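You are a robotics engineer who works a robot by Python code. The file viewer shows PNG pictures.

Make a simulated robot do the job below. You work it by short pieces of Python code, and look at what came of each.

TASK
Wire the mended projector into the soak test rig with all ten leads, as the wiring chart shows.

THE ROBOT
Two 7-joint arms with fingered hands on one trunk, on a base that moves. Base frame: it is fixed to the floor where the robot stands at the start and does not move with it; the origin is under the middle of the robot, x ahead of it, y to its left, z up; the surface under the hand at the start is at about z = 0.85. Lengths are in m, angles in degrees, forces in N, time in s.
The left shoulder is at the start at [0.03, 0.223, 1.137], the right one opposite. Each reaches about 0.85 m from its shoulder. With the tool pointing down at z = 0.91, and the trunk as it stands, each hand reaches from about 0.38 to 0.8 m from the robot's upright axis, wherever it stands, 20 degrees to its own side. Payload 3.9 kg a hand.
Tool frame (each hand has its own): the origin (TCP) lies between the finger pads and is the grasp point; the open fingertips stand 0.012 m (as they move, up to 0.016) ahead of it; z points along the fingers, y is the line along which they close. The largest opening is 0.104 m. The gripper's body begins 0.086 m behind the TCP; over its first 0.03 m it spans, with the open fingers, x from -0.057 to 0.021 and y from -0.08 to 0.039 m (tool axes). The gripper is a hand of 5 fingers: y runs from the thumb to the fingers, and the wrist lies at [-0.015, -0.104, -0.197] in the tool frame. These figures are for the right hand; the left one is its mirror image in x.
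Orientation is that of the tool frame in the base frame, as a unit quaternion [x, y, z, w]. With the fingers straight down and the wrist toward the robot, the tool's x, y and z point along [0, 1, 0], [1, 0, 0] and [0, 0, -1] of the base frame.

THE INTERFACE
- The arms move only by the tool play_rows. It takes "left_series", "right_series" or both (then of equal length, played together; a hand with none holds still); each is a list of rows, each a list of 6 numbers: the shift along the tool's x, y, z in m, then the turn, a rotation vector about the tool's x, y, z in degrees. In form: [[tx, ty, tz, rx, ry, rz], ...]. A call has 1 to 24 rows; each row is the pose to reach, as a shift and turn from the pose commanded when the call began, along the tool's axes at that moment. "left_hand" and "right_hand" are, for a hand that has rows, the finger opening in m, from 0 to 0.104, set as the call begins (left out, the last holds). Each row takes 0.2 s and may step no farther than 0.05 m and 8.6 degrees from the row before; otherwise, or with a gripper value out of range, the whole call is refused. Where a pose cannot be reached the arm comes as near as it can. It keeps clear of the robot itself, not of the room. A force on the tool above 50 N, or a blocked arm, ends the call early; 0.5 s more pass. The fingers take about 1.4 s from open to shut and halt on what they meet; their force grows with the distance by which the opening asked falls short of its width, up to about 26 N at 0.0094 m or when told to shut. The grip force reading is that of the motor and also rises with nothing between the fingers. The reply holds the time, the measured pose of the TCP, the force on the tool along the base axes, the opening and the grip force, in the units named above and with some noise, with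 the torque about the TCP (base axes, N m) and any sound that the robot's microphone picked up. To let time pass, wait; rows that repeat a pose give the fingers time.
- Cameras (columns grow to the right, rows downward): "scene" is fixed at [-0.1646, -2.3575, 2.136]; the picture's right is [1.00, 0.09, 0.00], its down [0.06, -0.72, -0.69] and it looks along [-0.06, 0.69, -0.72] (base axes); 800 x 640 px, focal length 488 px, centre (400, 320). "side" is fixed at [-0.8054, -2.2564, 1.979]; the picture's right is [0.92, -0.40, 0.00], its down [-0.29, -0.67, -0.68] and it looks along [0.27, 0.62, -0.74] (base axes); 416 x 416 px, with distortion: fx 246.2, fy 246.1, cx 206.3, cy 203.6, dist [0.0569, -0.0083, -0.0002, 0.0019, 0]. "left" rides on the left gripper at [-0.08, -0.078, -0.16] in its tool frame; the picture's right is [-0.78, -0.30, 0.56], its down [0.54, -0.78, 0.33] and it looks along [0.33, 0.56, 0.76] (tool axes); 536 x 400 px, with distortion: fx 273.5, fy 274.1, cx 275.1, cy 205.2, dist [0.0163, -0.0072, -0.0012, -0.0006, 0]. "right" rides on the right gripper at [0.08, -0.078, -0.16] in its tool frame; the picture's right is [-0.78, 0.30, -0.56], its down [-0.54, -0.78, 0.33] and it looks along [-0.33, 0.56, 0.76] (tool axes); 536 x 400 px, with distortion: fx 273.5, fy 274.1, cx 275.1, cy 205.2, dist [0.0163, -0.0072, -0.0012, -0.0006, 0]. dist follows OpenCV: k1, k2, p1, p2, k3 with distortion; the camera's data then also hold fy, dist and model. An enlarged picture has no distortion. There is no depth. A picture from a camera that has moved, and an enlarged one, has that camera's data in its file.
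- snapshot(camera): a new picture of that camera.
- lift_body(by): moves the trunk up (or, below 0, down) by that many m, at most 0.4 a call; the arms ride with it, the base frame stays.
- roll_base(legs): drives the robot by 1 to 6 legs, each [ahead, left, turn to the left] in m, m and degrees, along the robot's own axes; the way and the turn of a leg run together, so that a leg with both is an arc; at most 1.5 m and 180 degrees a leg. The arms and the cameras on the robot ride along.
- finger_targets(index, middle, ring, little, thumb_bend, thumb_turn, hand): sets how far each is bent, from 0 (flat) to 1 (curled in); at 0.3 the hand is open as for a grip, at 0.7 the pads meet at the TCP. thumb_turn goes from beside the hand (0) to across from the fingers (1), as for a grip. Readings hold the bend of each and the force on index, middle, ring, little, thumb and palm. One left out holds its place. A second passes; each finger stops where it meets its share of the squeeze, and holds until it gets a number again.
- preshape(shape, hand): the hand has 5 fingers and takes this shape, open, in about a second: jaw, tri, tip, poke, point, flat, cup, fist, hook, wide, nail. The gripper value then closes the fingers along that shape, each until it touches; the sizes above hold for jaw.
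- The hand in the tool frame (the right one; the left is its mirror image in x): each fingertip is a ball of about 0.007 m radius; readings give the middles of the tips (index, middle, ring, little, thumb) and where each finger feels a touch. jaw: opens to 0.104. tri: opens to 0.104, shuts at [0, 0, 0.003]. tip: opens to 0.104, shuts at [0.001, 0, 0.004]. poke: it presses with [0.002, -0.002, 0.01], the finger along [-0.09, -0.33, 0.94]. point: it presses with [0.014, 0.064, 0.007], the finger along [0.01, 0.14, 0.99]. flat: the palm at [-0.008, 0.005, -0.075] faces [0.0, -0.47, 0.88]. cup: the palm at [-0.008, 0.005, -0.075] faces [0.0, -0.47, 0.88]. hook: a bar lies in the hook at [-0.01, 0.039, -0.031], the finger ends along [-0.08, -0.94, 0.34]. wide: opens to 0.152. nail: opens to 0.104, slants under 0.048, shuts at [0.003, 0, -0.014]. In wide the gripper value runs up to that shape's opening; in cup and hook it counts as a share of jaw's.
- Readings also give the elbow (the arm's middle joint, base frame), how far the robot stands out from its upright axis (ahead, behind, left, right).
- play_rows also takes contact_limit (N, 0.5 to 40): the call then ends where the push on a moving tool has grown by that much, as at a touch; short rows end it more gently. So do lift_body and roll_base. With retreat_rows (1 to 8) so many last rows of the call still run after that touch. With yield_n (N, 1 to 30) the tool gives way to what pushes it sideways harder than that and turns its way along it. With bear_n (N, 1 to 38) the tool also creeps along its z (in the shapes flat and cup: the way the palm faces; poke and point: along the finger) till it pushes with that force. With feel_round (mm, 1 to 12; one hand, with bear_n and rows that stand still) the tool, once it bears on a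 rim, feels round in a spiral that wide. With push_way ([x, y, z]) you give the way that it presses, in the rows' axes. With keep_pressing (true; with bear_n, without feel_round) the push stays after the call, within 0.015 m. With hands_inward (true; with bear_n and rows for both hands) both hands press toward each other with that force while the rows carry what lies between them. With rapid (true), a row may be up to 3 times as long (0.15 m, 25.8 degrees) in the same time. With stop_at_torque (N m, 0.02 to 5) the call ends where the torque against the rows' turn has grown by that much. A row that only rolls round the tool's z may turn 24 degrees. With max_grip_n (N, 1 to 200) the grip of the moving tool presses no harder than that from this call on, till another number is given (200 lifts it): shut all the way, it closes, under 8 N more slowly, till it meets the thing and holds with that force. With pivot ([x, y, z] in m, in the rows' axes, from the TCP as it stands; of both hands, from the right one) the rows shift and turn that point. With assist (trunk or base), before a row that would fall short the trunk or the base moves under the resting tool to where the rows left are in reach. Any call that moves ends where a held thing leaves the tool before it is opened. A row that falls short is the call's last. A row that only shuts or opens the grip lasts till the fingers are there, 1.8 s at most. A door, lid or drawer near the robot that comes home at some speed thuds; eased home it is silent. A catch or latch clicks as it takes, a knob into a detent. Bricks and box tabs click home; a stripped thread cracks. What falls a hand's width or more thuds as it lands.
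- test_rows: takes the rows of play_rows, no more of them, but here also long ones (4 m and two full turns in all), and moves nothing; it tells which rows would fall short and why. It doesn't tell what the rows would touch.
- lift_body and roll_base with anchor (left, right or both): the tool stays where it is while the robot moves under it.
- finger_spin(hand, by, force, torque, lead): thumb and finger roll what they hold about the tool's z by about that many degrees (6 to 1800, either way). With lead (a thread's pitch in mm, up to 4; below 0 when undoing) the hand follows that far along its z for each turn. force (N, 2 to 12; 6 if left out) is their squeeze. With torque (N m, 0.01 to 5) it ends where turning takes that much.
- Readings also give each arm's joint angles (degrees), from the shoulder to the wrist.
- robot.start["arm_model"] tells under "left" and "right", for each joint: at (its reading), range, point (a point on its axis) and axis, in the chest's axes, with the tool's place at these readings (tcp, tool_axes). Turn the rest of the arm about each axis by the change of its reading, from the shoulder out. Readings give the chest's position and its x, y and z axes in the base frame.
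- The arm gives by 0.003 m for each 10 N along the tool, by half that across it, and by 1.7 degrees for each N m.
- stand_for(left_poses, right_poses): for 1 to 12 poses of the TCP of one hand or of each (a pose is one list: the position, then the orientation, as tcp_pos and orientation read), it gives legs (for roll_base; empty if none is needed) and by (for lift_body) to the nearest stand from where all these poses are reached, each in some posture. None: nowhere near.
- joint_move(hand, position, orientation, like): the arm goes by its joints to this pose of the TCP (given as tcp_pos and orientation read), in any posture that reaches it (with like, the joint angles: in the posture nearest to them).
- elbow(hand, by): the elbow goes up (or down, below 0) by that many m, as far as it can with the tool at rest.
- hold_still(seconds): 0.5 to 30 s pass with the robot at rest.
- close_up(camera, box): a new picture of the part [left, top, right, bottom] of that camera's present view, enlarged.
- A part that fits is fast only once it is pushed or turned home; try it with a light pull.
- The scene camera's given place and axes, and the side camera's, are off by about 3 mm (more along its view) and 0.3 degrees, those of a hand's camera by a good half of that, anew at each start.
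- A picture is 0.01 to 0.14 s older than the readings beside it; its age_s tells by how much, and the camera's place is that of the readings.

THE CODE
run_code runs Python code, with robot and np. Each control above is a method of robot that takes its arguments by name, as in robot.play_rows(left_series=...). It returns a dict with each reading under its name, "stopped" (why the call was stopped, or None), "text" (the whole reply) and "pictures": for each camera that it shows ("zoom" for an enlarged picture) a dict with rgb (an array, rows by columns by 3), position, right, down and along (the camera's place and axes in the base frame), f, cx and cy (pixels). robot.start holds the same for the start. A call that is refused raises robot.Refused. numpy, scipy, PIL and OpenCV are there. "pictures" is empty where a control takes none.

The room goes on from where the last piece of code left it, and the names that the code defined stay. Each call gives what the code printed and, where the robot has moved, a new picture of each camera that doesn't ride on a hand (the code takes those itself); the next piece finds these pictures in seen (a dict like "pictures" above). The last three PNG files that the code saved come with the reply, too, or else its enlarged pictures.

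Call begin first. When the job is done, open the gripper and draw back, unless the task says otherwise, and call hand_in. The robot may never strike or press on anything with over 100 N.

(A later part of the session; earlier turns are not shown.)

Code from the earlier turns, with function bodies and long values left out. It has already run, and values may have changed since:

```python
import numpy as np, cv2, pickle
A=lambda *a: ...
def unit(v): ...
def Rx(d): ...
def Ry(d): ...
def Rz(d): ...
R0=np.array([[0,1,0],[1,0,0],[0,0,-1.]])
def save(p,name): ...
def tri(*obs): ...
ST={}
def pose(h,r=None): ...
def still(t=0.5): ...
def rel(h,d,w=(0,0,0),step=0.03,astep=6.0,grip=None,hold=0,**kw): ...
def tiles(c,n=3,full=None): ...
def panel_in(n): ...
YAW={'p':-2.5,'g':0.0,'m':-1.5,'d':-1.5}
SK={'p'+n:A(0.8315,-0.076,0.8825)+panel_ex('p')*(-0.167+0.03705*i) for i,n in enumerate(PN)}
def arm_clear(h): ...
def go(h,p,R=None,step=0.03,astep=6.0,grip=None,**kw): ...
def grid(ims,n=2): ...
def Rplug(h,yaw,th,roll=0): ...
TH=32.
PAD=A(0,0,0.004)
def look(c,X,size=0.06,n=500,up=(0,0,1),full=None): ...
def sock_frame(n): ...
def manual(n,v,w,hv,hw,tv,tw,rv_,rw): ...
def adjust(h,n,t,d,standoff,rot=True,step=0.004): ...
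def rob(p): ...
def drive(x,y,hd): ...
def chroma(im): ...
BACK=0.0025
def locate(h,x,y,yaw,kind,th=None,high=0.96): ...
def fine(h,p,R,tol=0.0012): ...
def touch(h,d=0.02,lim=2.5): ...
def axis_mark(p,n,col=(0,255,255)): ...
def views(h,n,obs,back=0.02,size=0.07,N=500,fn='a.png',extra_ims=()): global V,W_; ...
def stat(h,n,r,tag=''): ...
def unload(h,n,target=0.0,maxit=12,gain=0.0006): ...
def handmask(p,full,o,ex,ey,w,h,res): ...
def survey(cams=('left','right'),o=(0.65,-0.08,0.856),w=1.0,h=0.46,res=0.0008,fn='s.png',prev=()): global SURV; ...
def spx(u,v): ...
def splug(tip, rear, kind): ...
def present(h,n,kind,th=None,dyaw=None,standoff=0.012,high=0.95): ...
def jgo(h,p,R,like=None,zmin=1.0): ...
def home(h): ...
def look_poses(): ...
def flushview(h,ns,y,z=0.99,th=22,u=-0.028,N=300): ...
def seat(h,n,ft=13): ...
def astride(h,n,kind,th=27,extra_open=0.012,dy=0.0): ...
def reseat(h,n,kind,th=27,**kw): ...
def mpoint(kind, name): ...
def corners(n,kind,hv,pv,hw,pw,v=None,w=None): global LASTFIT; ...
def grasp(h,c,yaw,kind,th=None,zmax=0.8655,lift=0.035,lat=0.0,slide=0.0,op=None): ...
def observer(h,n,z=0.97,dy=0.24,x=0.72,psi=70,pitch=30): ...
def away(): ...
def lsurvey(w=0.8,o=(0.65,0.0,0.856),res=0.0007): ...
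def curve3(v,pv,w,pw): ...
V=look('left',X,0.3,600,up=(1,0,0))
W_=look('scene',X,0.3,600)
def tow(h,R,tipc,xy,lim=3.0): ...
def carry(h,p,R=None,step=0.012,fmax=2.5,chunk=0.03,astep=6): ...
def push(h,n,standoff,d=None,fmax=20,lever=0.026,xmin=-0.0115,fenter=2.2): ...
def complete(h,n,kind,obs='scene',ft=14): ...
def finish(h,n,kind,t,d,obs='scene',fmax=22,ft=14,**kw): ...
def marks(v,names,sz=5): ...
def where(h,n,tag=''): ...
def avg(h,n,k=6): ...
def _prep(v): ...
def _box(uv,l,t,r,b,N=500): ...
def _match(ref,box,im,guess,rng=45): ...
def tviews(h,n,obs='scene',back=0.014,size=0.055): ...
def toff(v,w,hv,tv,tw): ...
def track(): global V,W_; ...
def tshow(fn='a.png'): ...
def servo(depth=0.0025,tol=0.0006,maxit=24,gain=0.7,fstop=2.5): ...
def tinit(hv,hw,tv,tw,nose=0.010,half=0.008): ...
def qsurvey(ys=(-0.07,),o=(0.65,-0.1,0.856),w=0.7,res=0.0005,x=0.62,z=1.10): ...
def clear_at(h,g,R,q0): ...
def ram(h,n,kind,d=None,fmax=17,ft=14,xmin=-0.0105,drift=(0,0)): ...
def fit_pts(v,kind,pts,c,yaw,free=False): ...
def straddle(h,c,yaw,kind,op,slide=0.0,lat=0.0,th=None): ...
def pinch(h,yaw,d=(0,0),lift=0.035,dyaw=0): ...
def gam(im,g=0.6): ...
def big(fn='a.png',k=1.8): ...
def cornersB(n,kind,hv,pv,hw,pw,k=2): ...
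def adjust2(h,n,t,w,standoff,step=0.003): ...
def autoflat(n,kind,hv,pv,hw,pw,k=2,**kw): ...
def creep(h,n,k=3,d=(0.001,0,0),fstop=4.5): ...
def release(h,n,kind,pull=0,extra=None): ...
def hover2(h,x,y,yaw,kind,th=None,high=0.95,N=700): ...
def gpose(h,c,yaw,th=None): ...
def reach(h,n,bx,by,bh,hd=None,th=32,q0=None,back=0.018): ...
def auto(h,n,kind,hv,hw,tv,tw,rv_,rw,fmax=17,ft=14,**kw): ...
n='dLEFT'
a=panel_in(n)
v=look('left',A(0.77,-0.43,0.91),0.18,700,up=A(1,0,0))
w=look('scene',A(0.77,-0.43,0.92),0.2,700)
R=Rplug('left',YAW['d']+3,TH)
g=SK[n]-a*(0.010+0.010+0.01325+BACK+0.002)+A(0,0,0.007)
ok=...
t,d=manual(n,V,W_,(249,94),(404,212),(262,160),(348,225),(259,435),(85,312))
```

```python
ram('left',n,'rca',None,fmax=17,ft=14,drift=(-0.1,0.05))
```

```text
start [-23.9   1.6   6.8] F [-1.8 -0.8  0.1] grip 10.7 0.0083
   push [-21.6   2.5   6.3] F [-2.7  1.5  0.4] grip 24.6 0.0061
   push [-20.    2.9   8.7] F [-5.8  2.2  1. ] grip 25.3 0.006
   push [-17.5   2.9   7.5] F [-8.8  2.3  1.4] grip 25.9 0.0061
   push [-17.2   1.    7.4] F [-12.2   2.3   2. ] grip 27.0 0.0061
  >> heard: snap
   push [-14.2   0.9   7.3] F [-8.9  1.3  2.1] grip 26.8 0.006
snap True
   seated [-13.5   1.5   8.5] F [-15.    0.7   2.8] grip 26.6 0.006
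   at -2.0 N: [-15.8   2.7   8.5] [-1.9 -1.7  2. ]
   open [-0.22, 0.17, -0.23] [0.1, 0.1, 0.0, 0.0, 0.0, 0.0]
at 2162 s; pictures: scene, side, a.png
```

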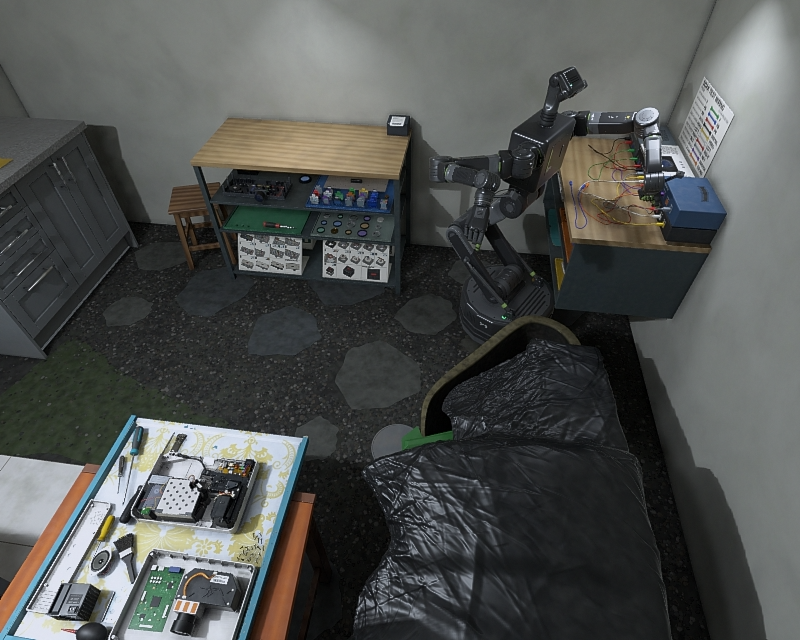

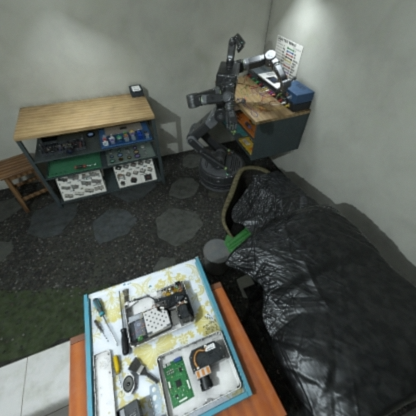

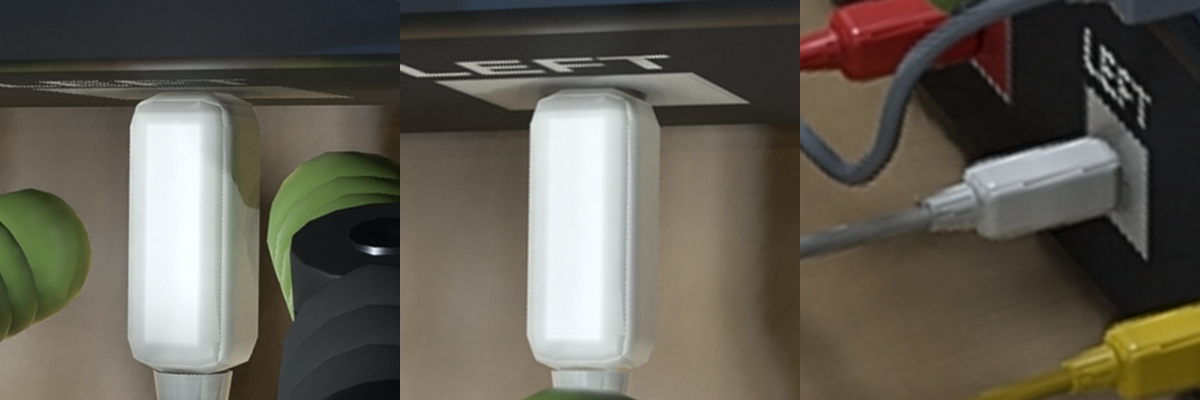

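```python
rel('left',[-0.005,0,0.05],step=0.02); ims=[]
go('left',[0.775,-0.43,1.0],Rplug('left',0,27),grip=0.05); still()
for k in('dRIGHT','dLEFT','dVIDEO','mSERVICE','mNET'):
    ims.append(gam(look('left',SK[k]-panel_in(k)*0.01,0.045,360,up=A(1,0,0))['rgb'],0.8))
for k in('dRIGHT','dLEFT','dVIDEO','mSERVICE','mNET'):
    ims.append(gam(look('scene',SK[k]-panel_in(k)*0.012,0.055,360)['rgb'],0.7))
save(grid(ims,5),'a.png')
```

```text
!! off by 0.0036 m 0.5 deg
at 2165 s; pictures: scene, side, a.png
```

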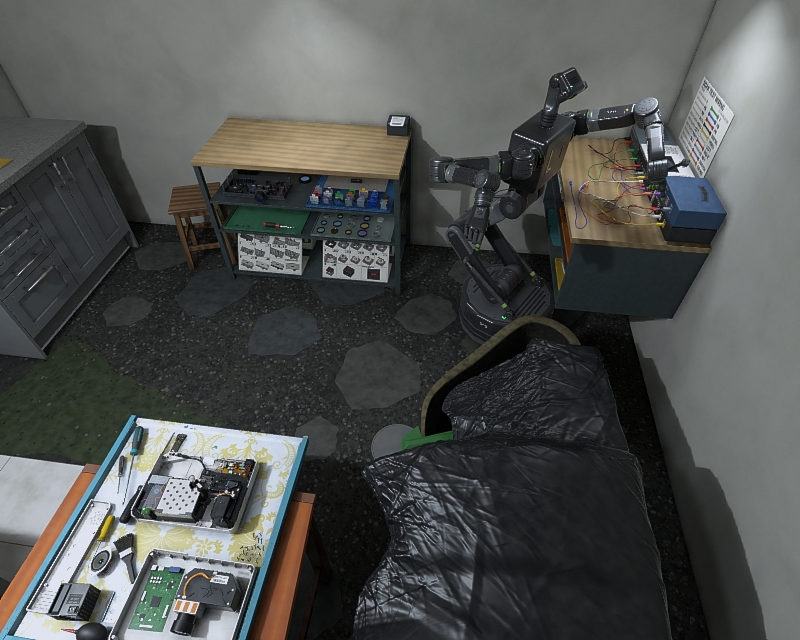

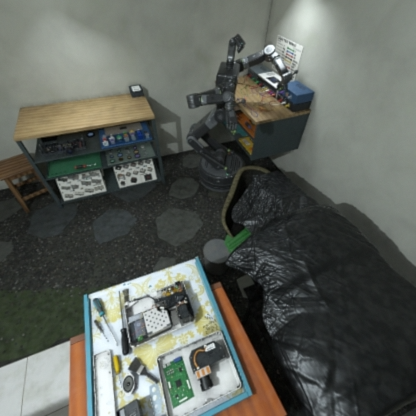

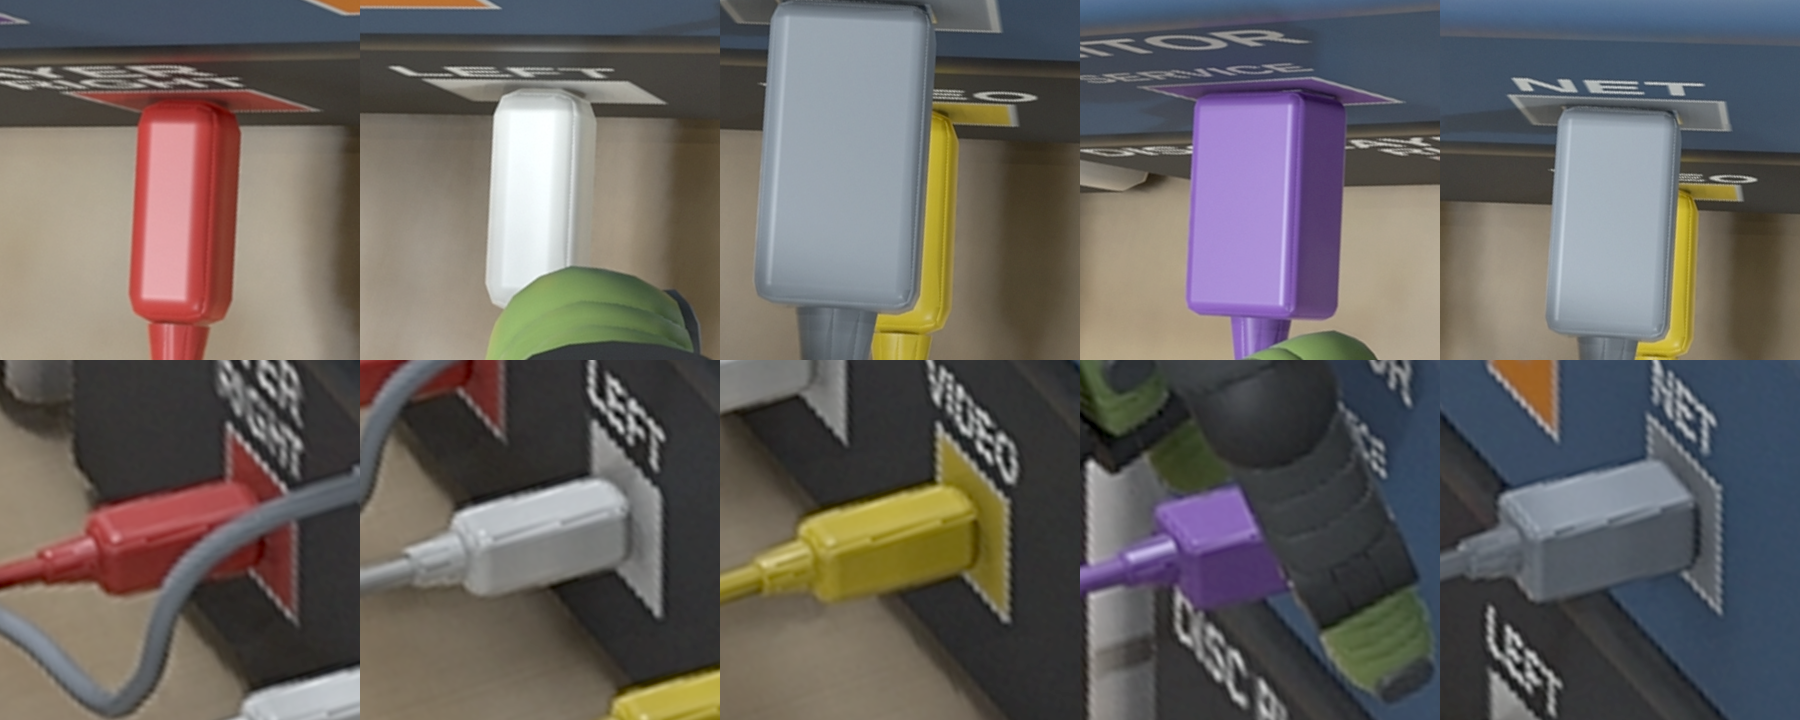

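```python
go('left',[0.72,-0.40,1.02],Rplug('left',-35,25),grip=0.021)
drive(0.25,-0.285,0); drive(0.24,-0.25,0)
go('left',[0.56,-0.16,1.05],Ry(14)@Rx(-8)@R0); still()
_=survey(cams=('left',),o=(0.6,-0.2,0.856),w=0.6,h=0.36,res=0.0004)
```

```text
base [0.2534, -0.2898, -0.0] 
base [0.2399, -0.2455, 0.0]
at 2180 s; pictures: scene, side, s.png
```

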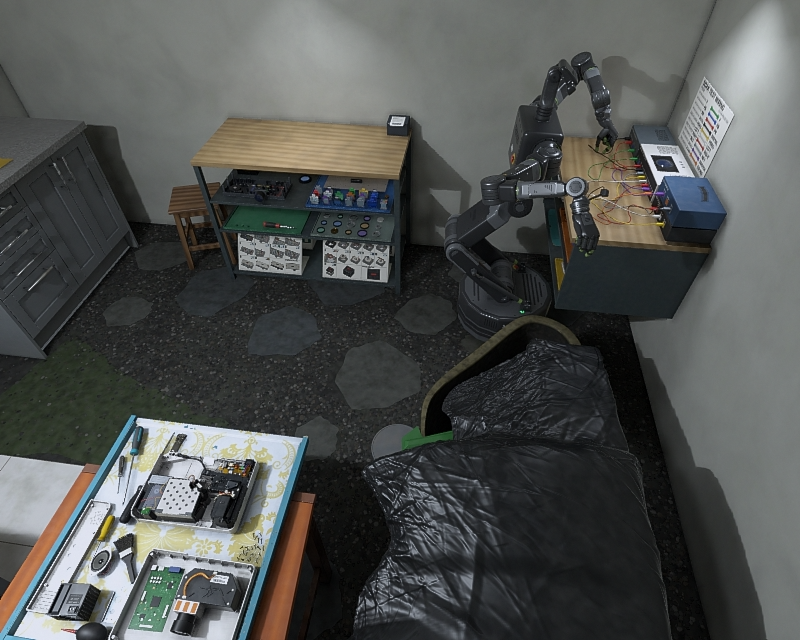

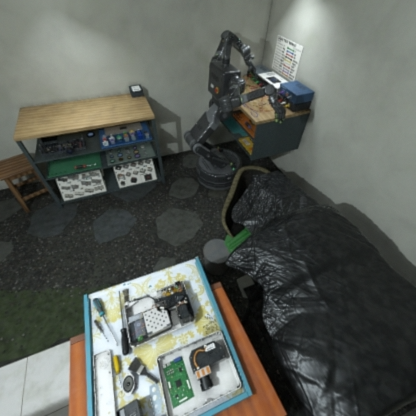

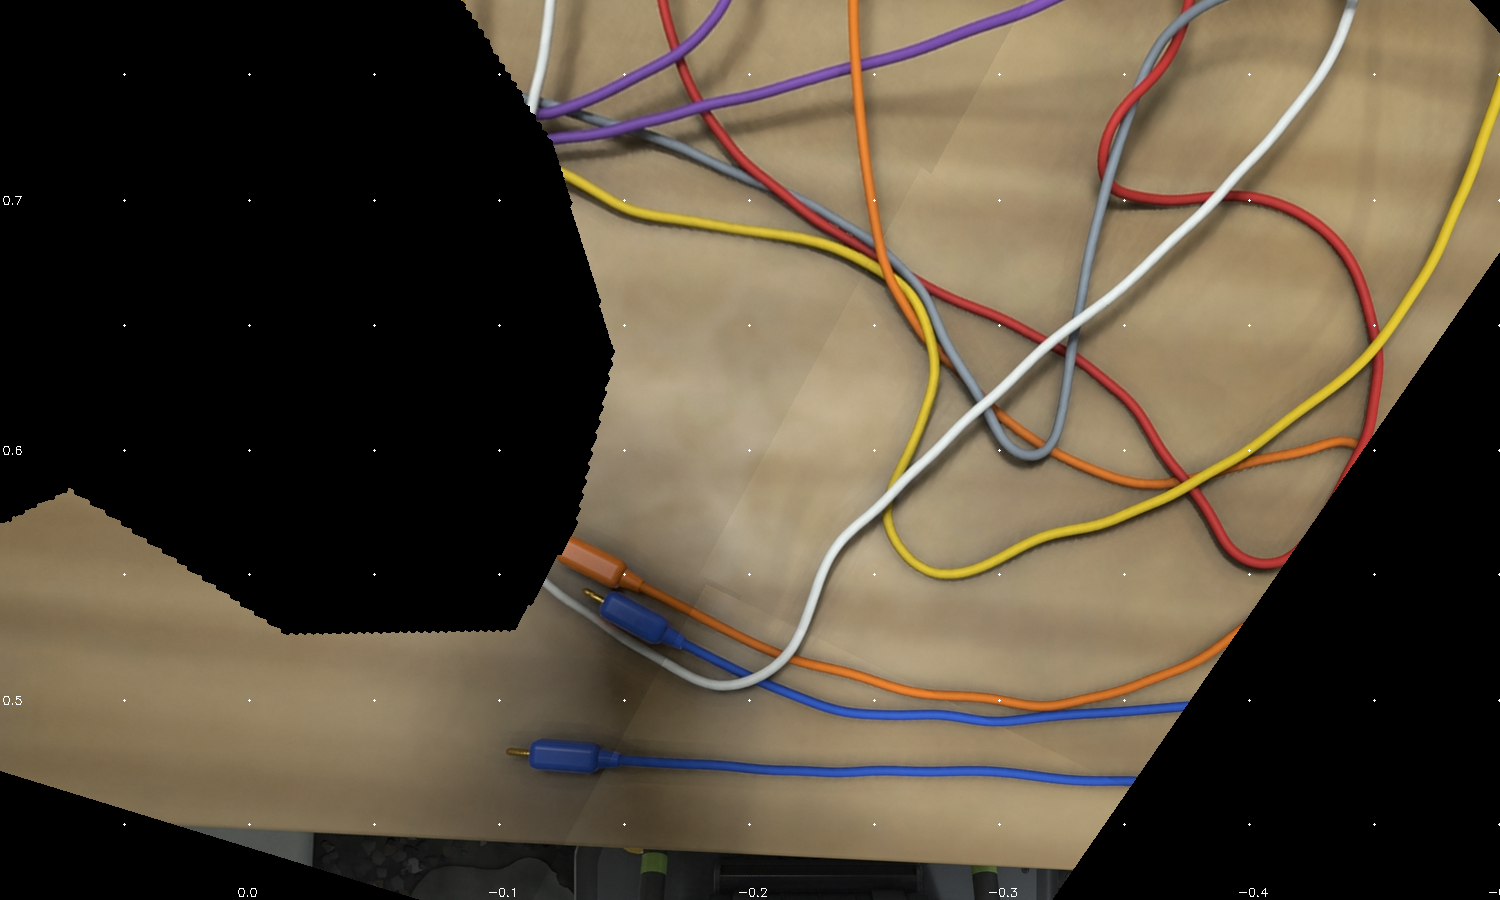

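```python
b=spx(640,583); f_=spx(565,548); dd=unit(f_-b); c=b+dd*0.0213; yaw=np.degrees(np.arctan2(dd[1],dd[0])); print(c,yaw)
go('left',[0.63,-0.15,1.0],Rplug('left',-45,18)); go('left',[0.62,-0.15,0.94],Rplug('left',0,28)); go('left',[0.59,-0.14,0.93],Rplug('left',45,30))
c,yaw,sc,im=locate('left',c[0],c[1],yaw,'jack',high=0.92); print(ST['left_joint angles'],arm_clear('left'))
save(grid([im,look('left',c,0.14,400,up=Rz(yaw)@A(1,0,0)),look('scene',c,0.14,400)],3),'a.png')
```

```text
[ 0.5556 -0.1369] 64.98310652189996
  !! off by 0.0035 m 0.2 deg
located [ 0.5563 -0.1373  0.8558] yaw 63.5 score 0.89
[106.3, 0.4, -120.4, 95.9, -57.5, 101.8, 70.8] {'stack': 0.205, 'proj': 0.235, 'table': 0.172, 'lwall': 0.44, 'fwall': 0.409}
at 2190 s; pictures: scene, side, a.png
```

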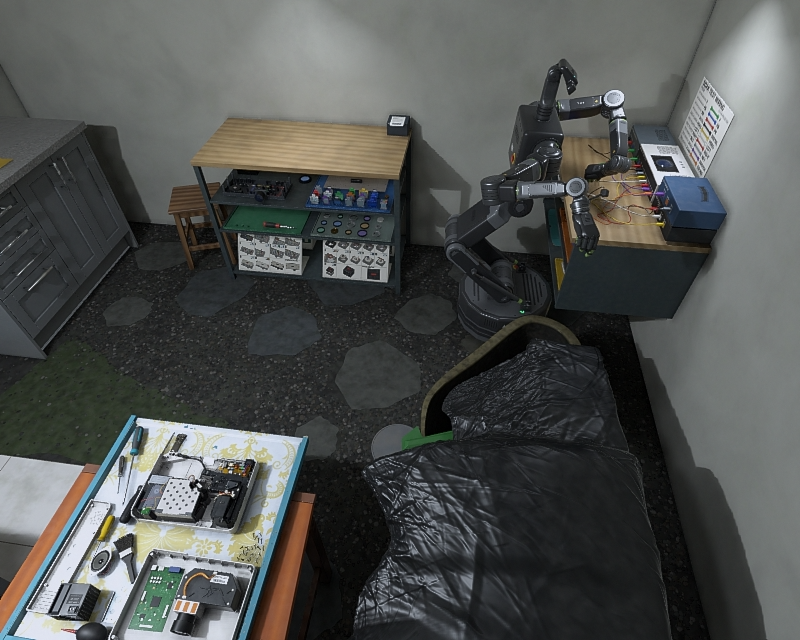

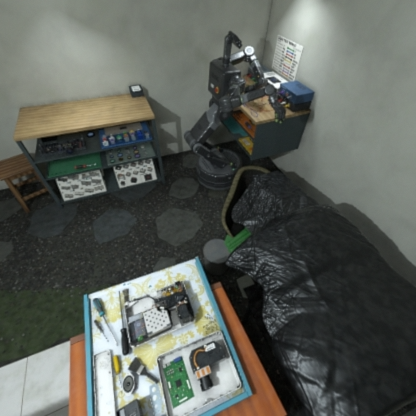

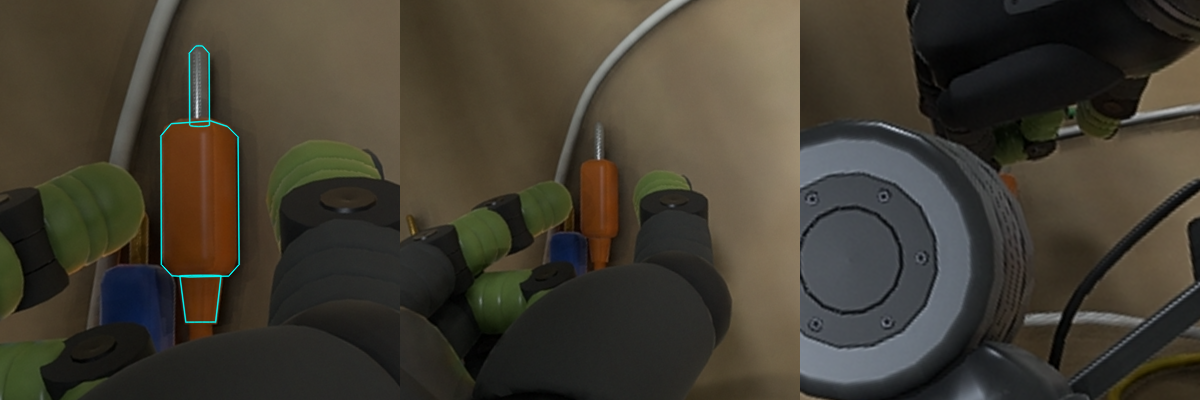

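```python
def vdrag(h,c,yaw,d,hd=None,ahead=0.0,op=0.0055,dyaw=0):
    R=Rplug(h,yaw if hd is None else hd,TH); g=c+Rz(yaw)@A(ahead,0,0)-R@PAD; g[2]=0.872
    go(h,g+A(0,0,0.02),R,step=0.01,grip=op); go(h,g+A(0,0,0.008),R,step=0.004); fine(h,g+A(0,0,0.007),R,0.0008)
    r=touch(h,0.014,1.5); print('touch z',pose(h)[0][2],ST[h+'_finger forces'],still()[h+'_mean force'])
    r=rel(h,Rz(yaw)@A(d[0],d[1],0),(0,0,dyaw),step=0.003,astep=2,hold=1,ok=True); print(r[h+'_force'],r[h+'_finger forces'])
    rel(h,[0,0,0.02],step=0.006); return c+Rz(yaw)@A(d[0],d[1],0)
c2=vdrag('left',c,yaw,(0.002,-0.03),dyaw=-8)
c,yaw,sc,im=locate('left',c2[0],c2[1],yaw-8,'jack',high=0.9)
save(grid([im,look('left',c,0.14,400,up=Rz(yaw)@A(1,0,0))],2),'a.png')
```

```text
touch z 0.8701 [0.9, 0.0, 0.0, 0.0, 0.0, 0.0] [-0.28, -0.03, 0.69]
[-1.4, -0.4, 3.3] [3.6, 0.0, 0.0, 0.0, 0.0, 0.1]
located [ 0.5811 -0.1483  0.8558] yaw 50.9 score 0.86
at 2202 s; pictures: scene, side, a.png
```

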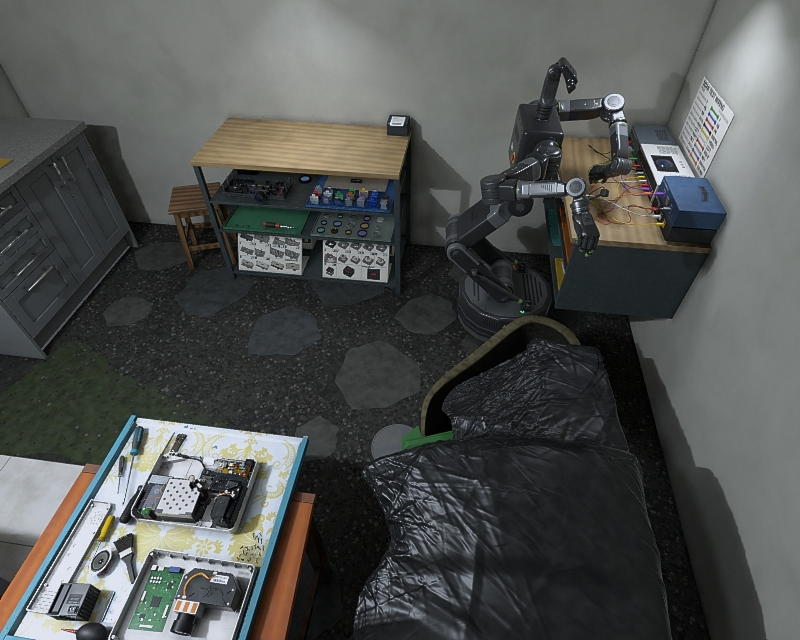

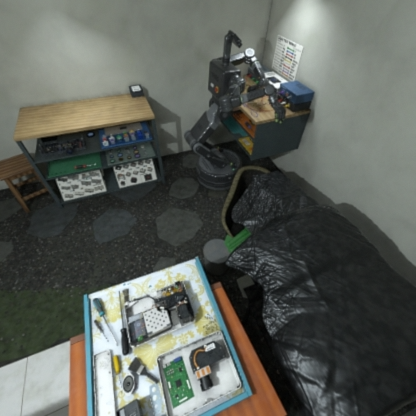

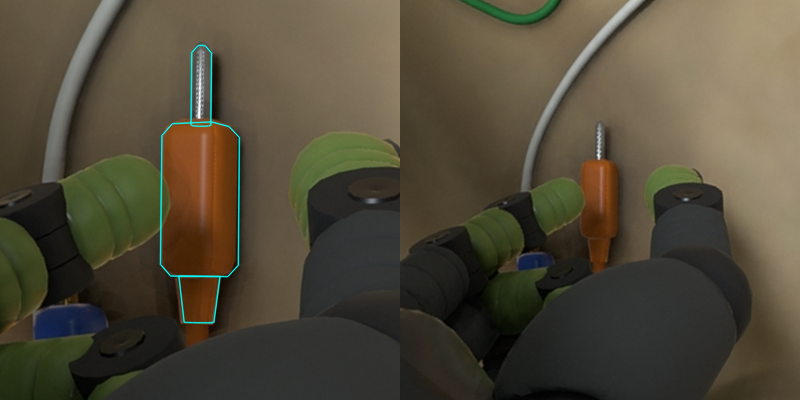

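```python
ims=grasp('left',c,yaw,'jack',op=0.0175,lift=0.012)
good=ST['left_finger_gap']>0.006 and ST['left_finger forces'][0]<16; print(good)
if good:
    rel('left',[0,0,0.04],step=0.008)
    ok=carry('left',[0.64,-0.16,0.96],Rplug('left',25,32))
    if ok: ok=carry('left',[0.70,-0.15,0.985],Rplug('left',0,32))
    print(ST['left_joint angles']); save(look('scene',A(0.63,-0.22,0.88),0.5,900)['rgb'],'a.png')
```

```text
touch z 0.8613 err mm [0.5 0.3] dyaw -3.5 score 0.72 ff [2.7, 0.0, 0.1, 0.1, 2.7, 0.0]
held gap 0.0117 ff [9.6, 0.1, 0.1, 0.0, 9.6, 0.0] None
True
at [ 0.64  -0.159  0.959] f [-1.4, -0.4, 0.3] ff 9.4
  !! off by 0.0037 m 0.3 deg
at [ 0.702 -0.149  0.988] f [0.6, 0.2, -0.6] ff 9.8
[119.8, 9.3, -119.4, 110.4, -97.0, 99.4, 14.9]
at 2220 s; pictures: scene, side, b.png, a.png
```

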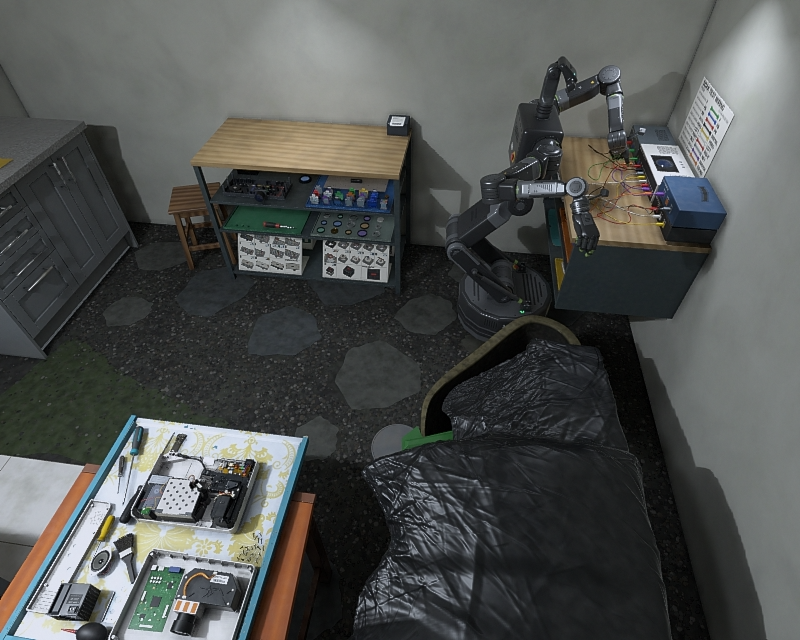

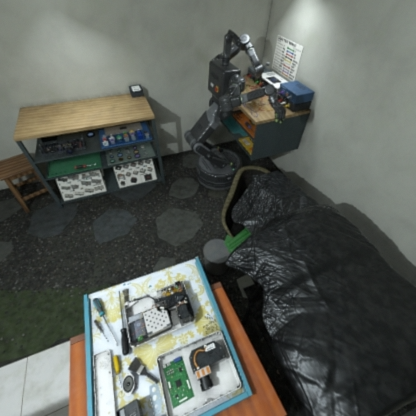

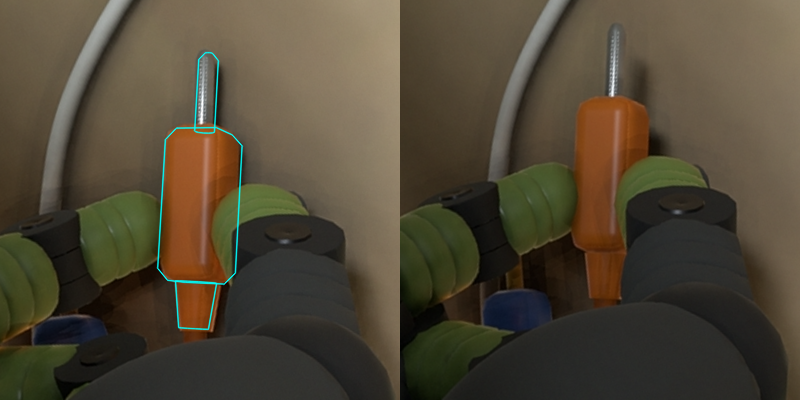

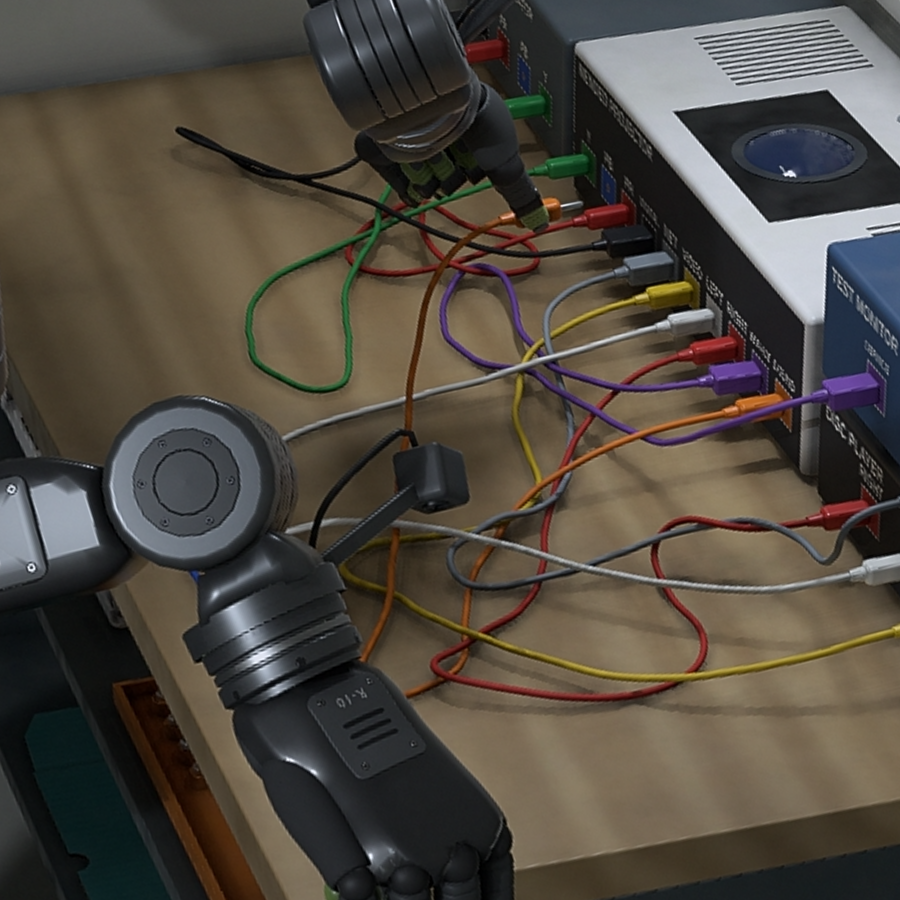

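```python
go('left',[0.70,-0.125,0.99],Rplug('left',10,32))
drive(0.25,-0.285,0); drive(0.25,-0.285,-17); print(pose('left')[0],ST['left_force'])
drive(0.25,-0.285,-33); print(pose('left')[0],ST['left_force'],ST['left_finger forces'],ST['left_joint angles'])
n='mSOUND'; a=panel_in(n); F=sock_frame(n)
ok=carry('left',[0.725,-0.427,0.985],Rplug('left',0,32))
present('left',n,'jack',dyaw=3,high=0.975,standoff=0.010); print(arm_clear('left'),ST['left_mean force']); views('left',n,'scene',0.025,0.08,extra_ims=[look('scene',A(0.63,-0.3,0.88),0.45,500)])
```

```text
!! off by 0.0031 m 0.2 deg
base [0.2503, -0.2827, 0.3] 
base [0.25, -0.2869, -17.2] 
[ 0.7254 -0.3058  0.9871] [-1.2, -0.6, 0.5]
base [0.2505, -0.2855, -33.2] 
[ 0.7022 -0.4339  0.9883] [-0.4, 0.2, -0.3] [9.1, 0.0, 0.0, 0.0, 9.1, 0.1] [119.2, 10.4, -119.8, 107.7, -92.1, 102.7, 19.4]
  !! off by 0.0034 m 0.2 deg
at [ 0.722 -0.428  0.985] f [-0.1, 0.6, -0.2] ff 9.1
presented [111.4, 7.9, -123.1, 82.1, -86.4, 106.8, 19.7] 9.4 0.0122
{'stack': 0.152, 'proj': 0.292, 'table': 0.238, 'lwall': 0.525, 'fwall': 0.341} [0.06, 0.29, -0.28]
at 2235 s; pictures: scene, side, a.png
```

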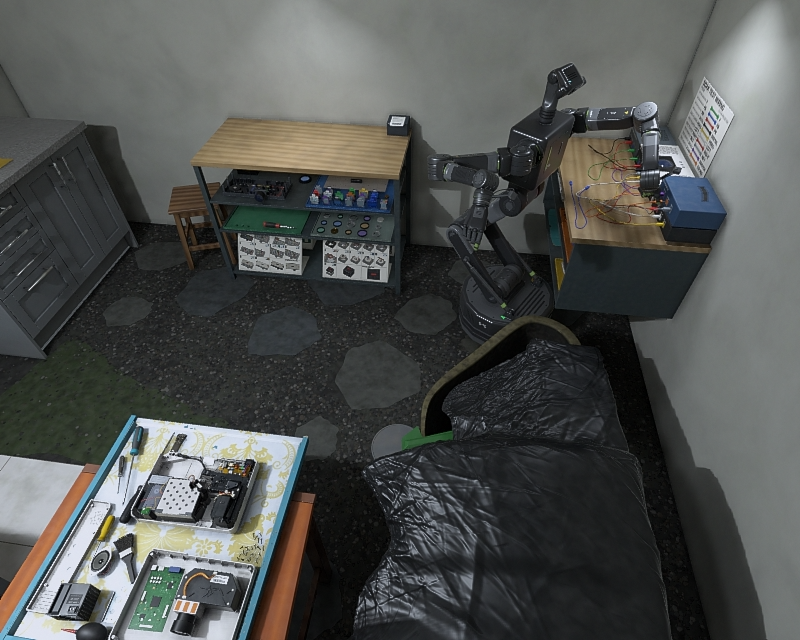

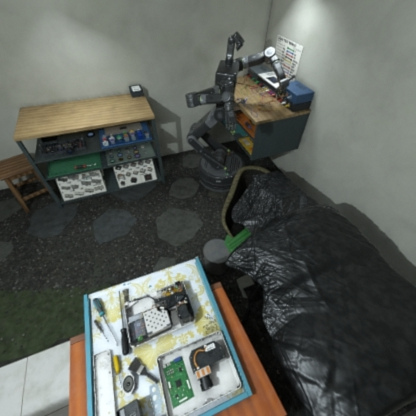

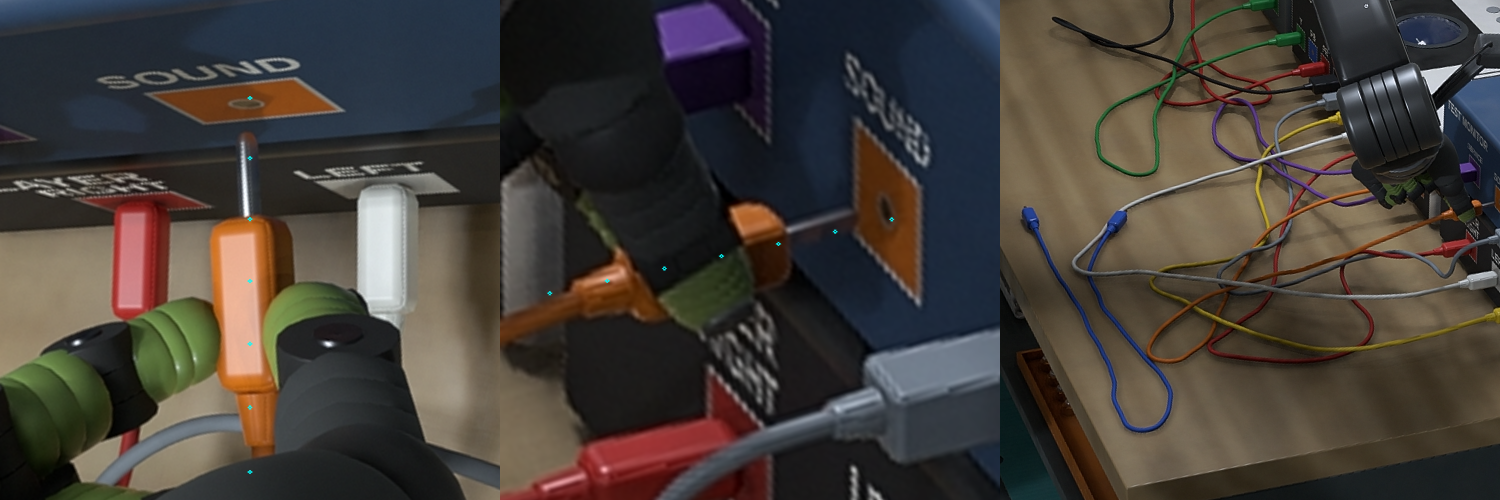

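```python
t,d=manual(n,V,W_,(246,104),(386,210),(247,131),(366,218),(260,440),(76,297))
adjust('left',n,t,unit(a+(d-a)*0.5),0.005); tviews('left',n,back=0.016,size=0.06)
```

```text
tip offset mm [-4.   -0.06 -0.57] err [0.4, 0.4] yaw 1.5 pitch up 2.4
at 2235 s; pictures: scene, side, a.png
```

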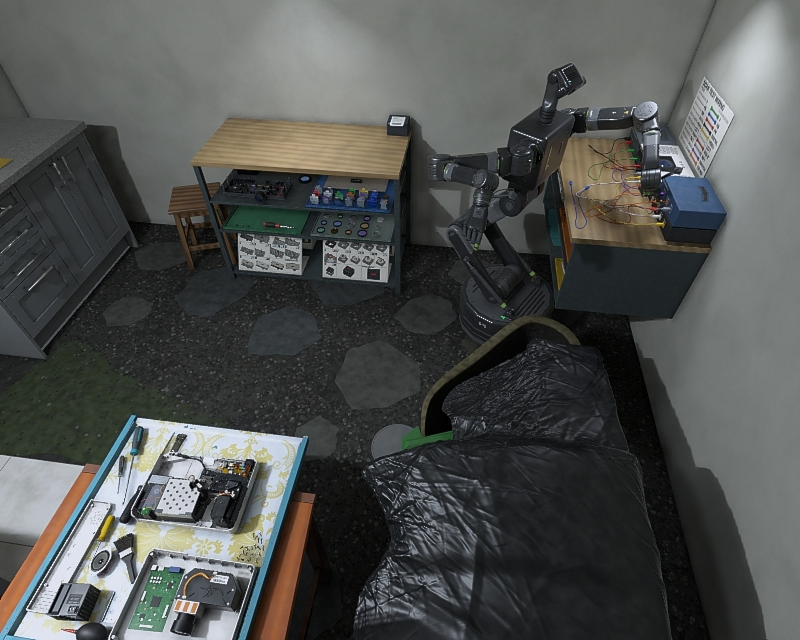

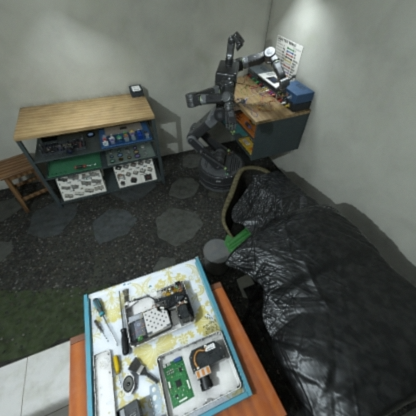

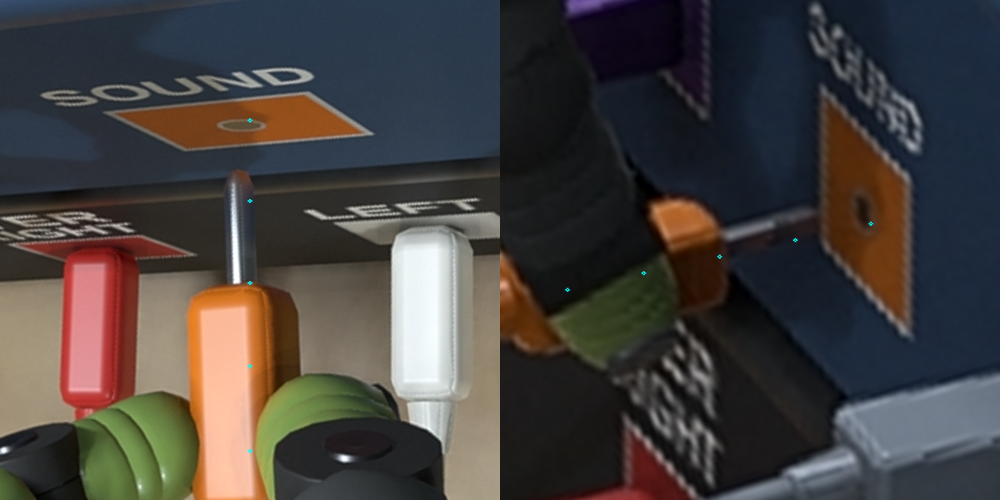

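```python
auto('left',n,'jack',(241,125),(364,211),(239,170),(325,218),(248,495),(5,305),fmax=16,ft=13)
```

```text
tip offset mm [-5.4   0.08  0.21] err [0.24, 0.24] yaw 0.5 pitch up 2.9
  mv [ 3.  -0.  -0.1] off [-1.85  0.36  0.78] F [-0.1  0.   0.3] (0.9, 0.9, 0.93) 0.13
  mv [ 0.  -0.3 -0.5] off [-1.76  0.44  0.74] F [ 0.2 -0.3  0. ] (0.89, 0.9, 0.93) 0.06
  mv [ 0.  -0.3 -0.5] off [-2.87 -0.43 -0.82] F [ 0.1 -0.4 -0.4] (0.93, 0.92, 0.95) 0.12
  mv [0.5 0.3 0.6] off [-1.86  0.3   0.03] F [-0.3  0.2  0.1] (0.9, 0.91, 0.93) 0.07
  mv [ 1.2 -0.2 -0. ] off [-0.8  -0.05 -0.26] F [0.1 0.  0. ] (0.85, 0.91, 0.94) 0.03
  mv [1.2 0.  0.1] off [ 0.55  0.52 -0.42] F [-0.  -0.3 -1. ] (0.78, 0.91, 0.92) 0.04
  mv [ 1.2 -0.3  0.2] off [ 2.04 -0.21 -0.76] F [-0.1  0.4 -0.2] (0.68, 0.89, 0.91) 0.05
in
   start [-35.3  -0.6   7.7] F [ 0.1 -0.   0.1] grip 9.4 0.0122
   level [-34.2  -0.    8.4] F [-0.3  0.4 -0.3] grip 8.7 0.0114
   push [-30.9  -0.8   9.3] F [-2.4  1.1 -0.1] grip 13.3 0.0108
   push [-29.3  -1.2   9.9] F [-3.9  0.5  0.3] grip 22.0 0.0109
   push [-26.4  -0.1   8.5] F [-4.   0.7 -0. ] grip 22.3 0.0106
   push [-25.2  -0.7   9.1] F [-7.6  1.1  0.7] grip 23.1 0.0106
   push [-24.3  -0.8  10. ] F [-8.5  1.6  0.5] grip 23.4 0.0105
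   push [-20.9  -1.2   9.5] F [-7.6  1.3  0.3] grip 23.7 0.0105
  >> heard: snap
   push [-19.8  -0.9   9.5] F [-9.7  2.6 -0.8] grip 23.8 0.0102
snap True
   seated [-20.2  -1.3   9.4] F [-14.5   3.6  -0.8] grip 24.9 0.0102
   at -2.0 N: [-21.5  -2.9   8.9] [-2.2  3.1 -0.7]
   open [-0.06, 0.22, 0.51] [0.3, 0.0, 0.0, 0.0, 0.0, 0.1]
at 2263 s; pictures: scene, side, b.png, a.png
```

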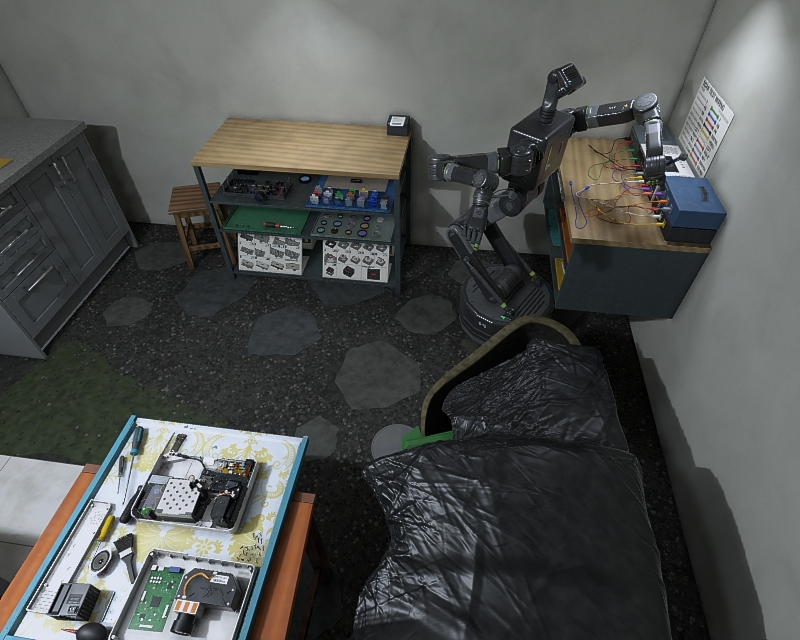

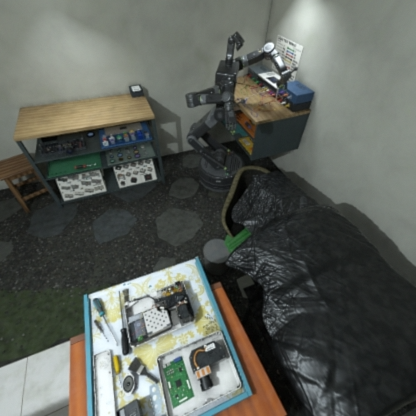

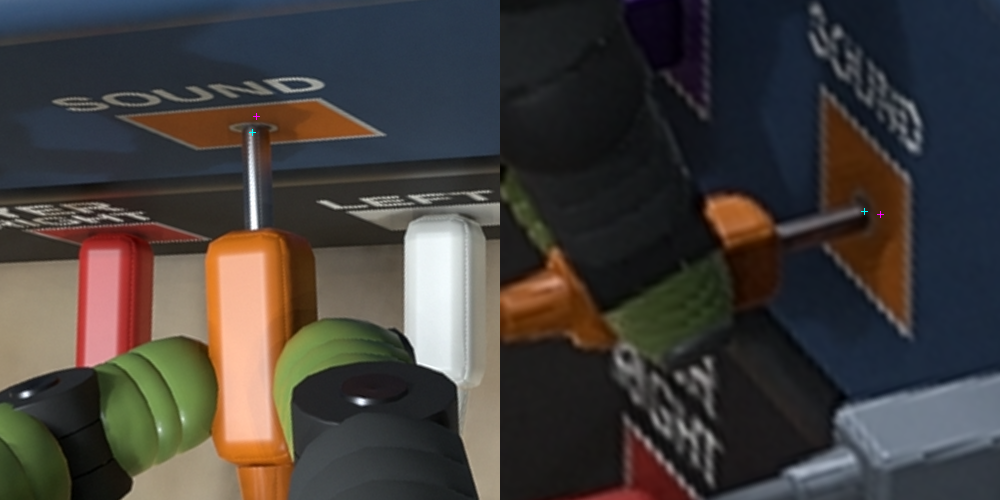

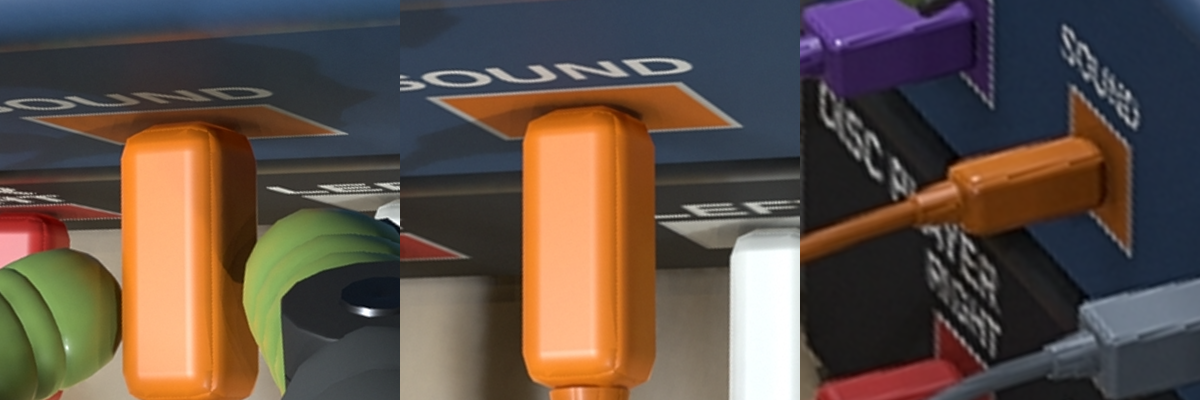

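```python
go('left',[0.72,-0.40,1.03],Rplug('left',-35,25),grip=0.021)
drive(0.25,-0.285,0); drive(0.24,-0.25,0)
go('left',[0.60,-0.02,1.08],Ry(14)@Rx(-8)@R0); still(); T1=tiles('left',3)
go('left',[0.57,-0.2,1.08],Ry(14)@Rx(-8)@R0); still()
_=survey(cams=('left',),o=(0.64,-0.15,0.856),w=0.7,h=0.44,res=0.0005,prev=[T1])
```

```text
base [0.2541, -0.2823, 0.4] 
base [0.2352, -0.2584, -0.2]
at 2281 s; pictures: scene, side, s.png
```

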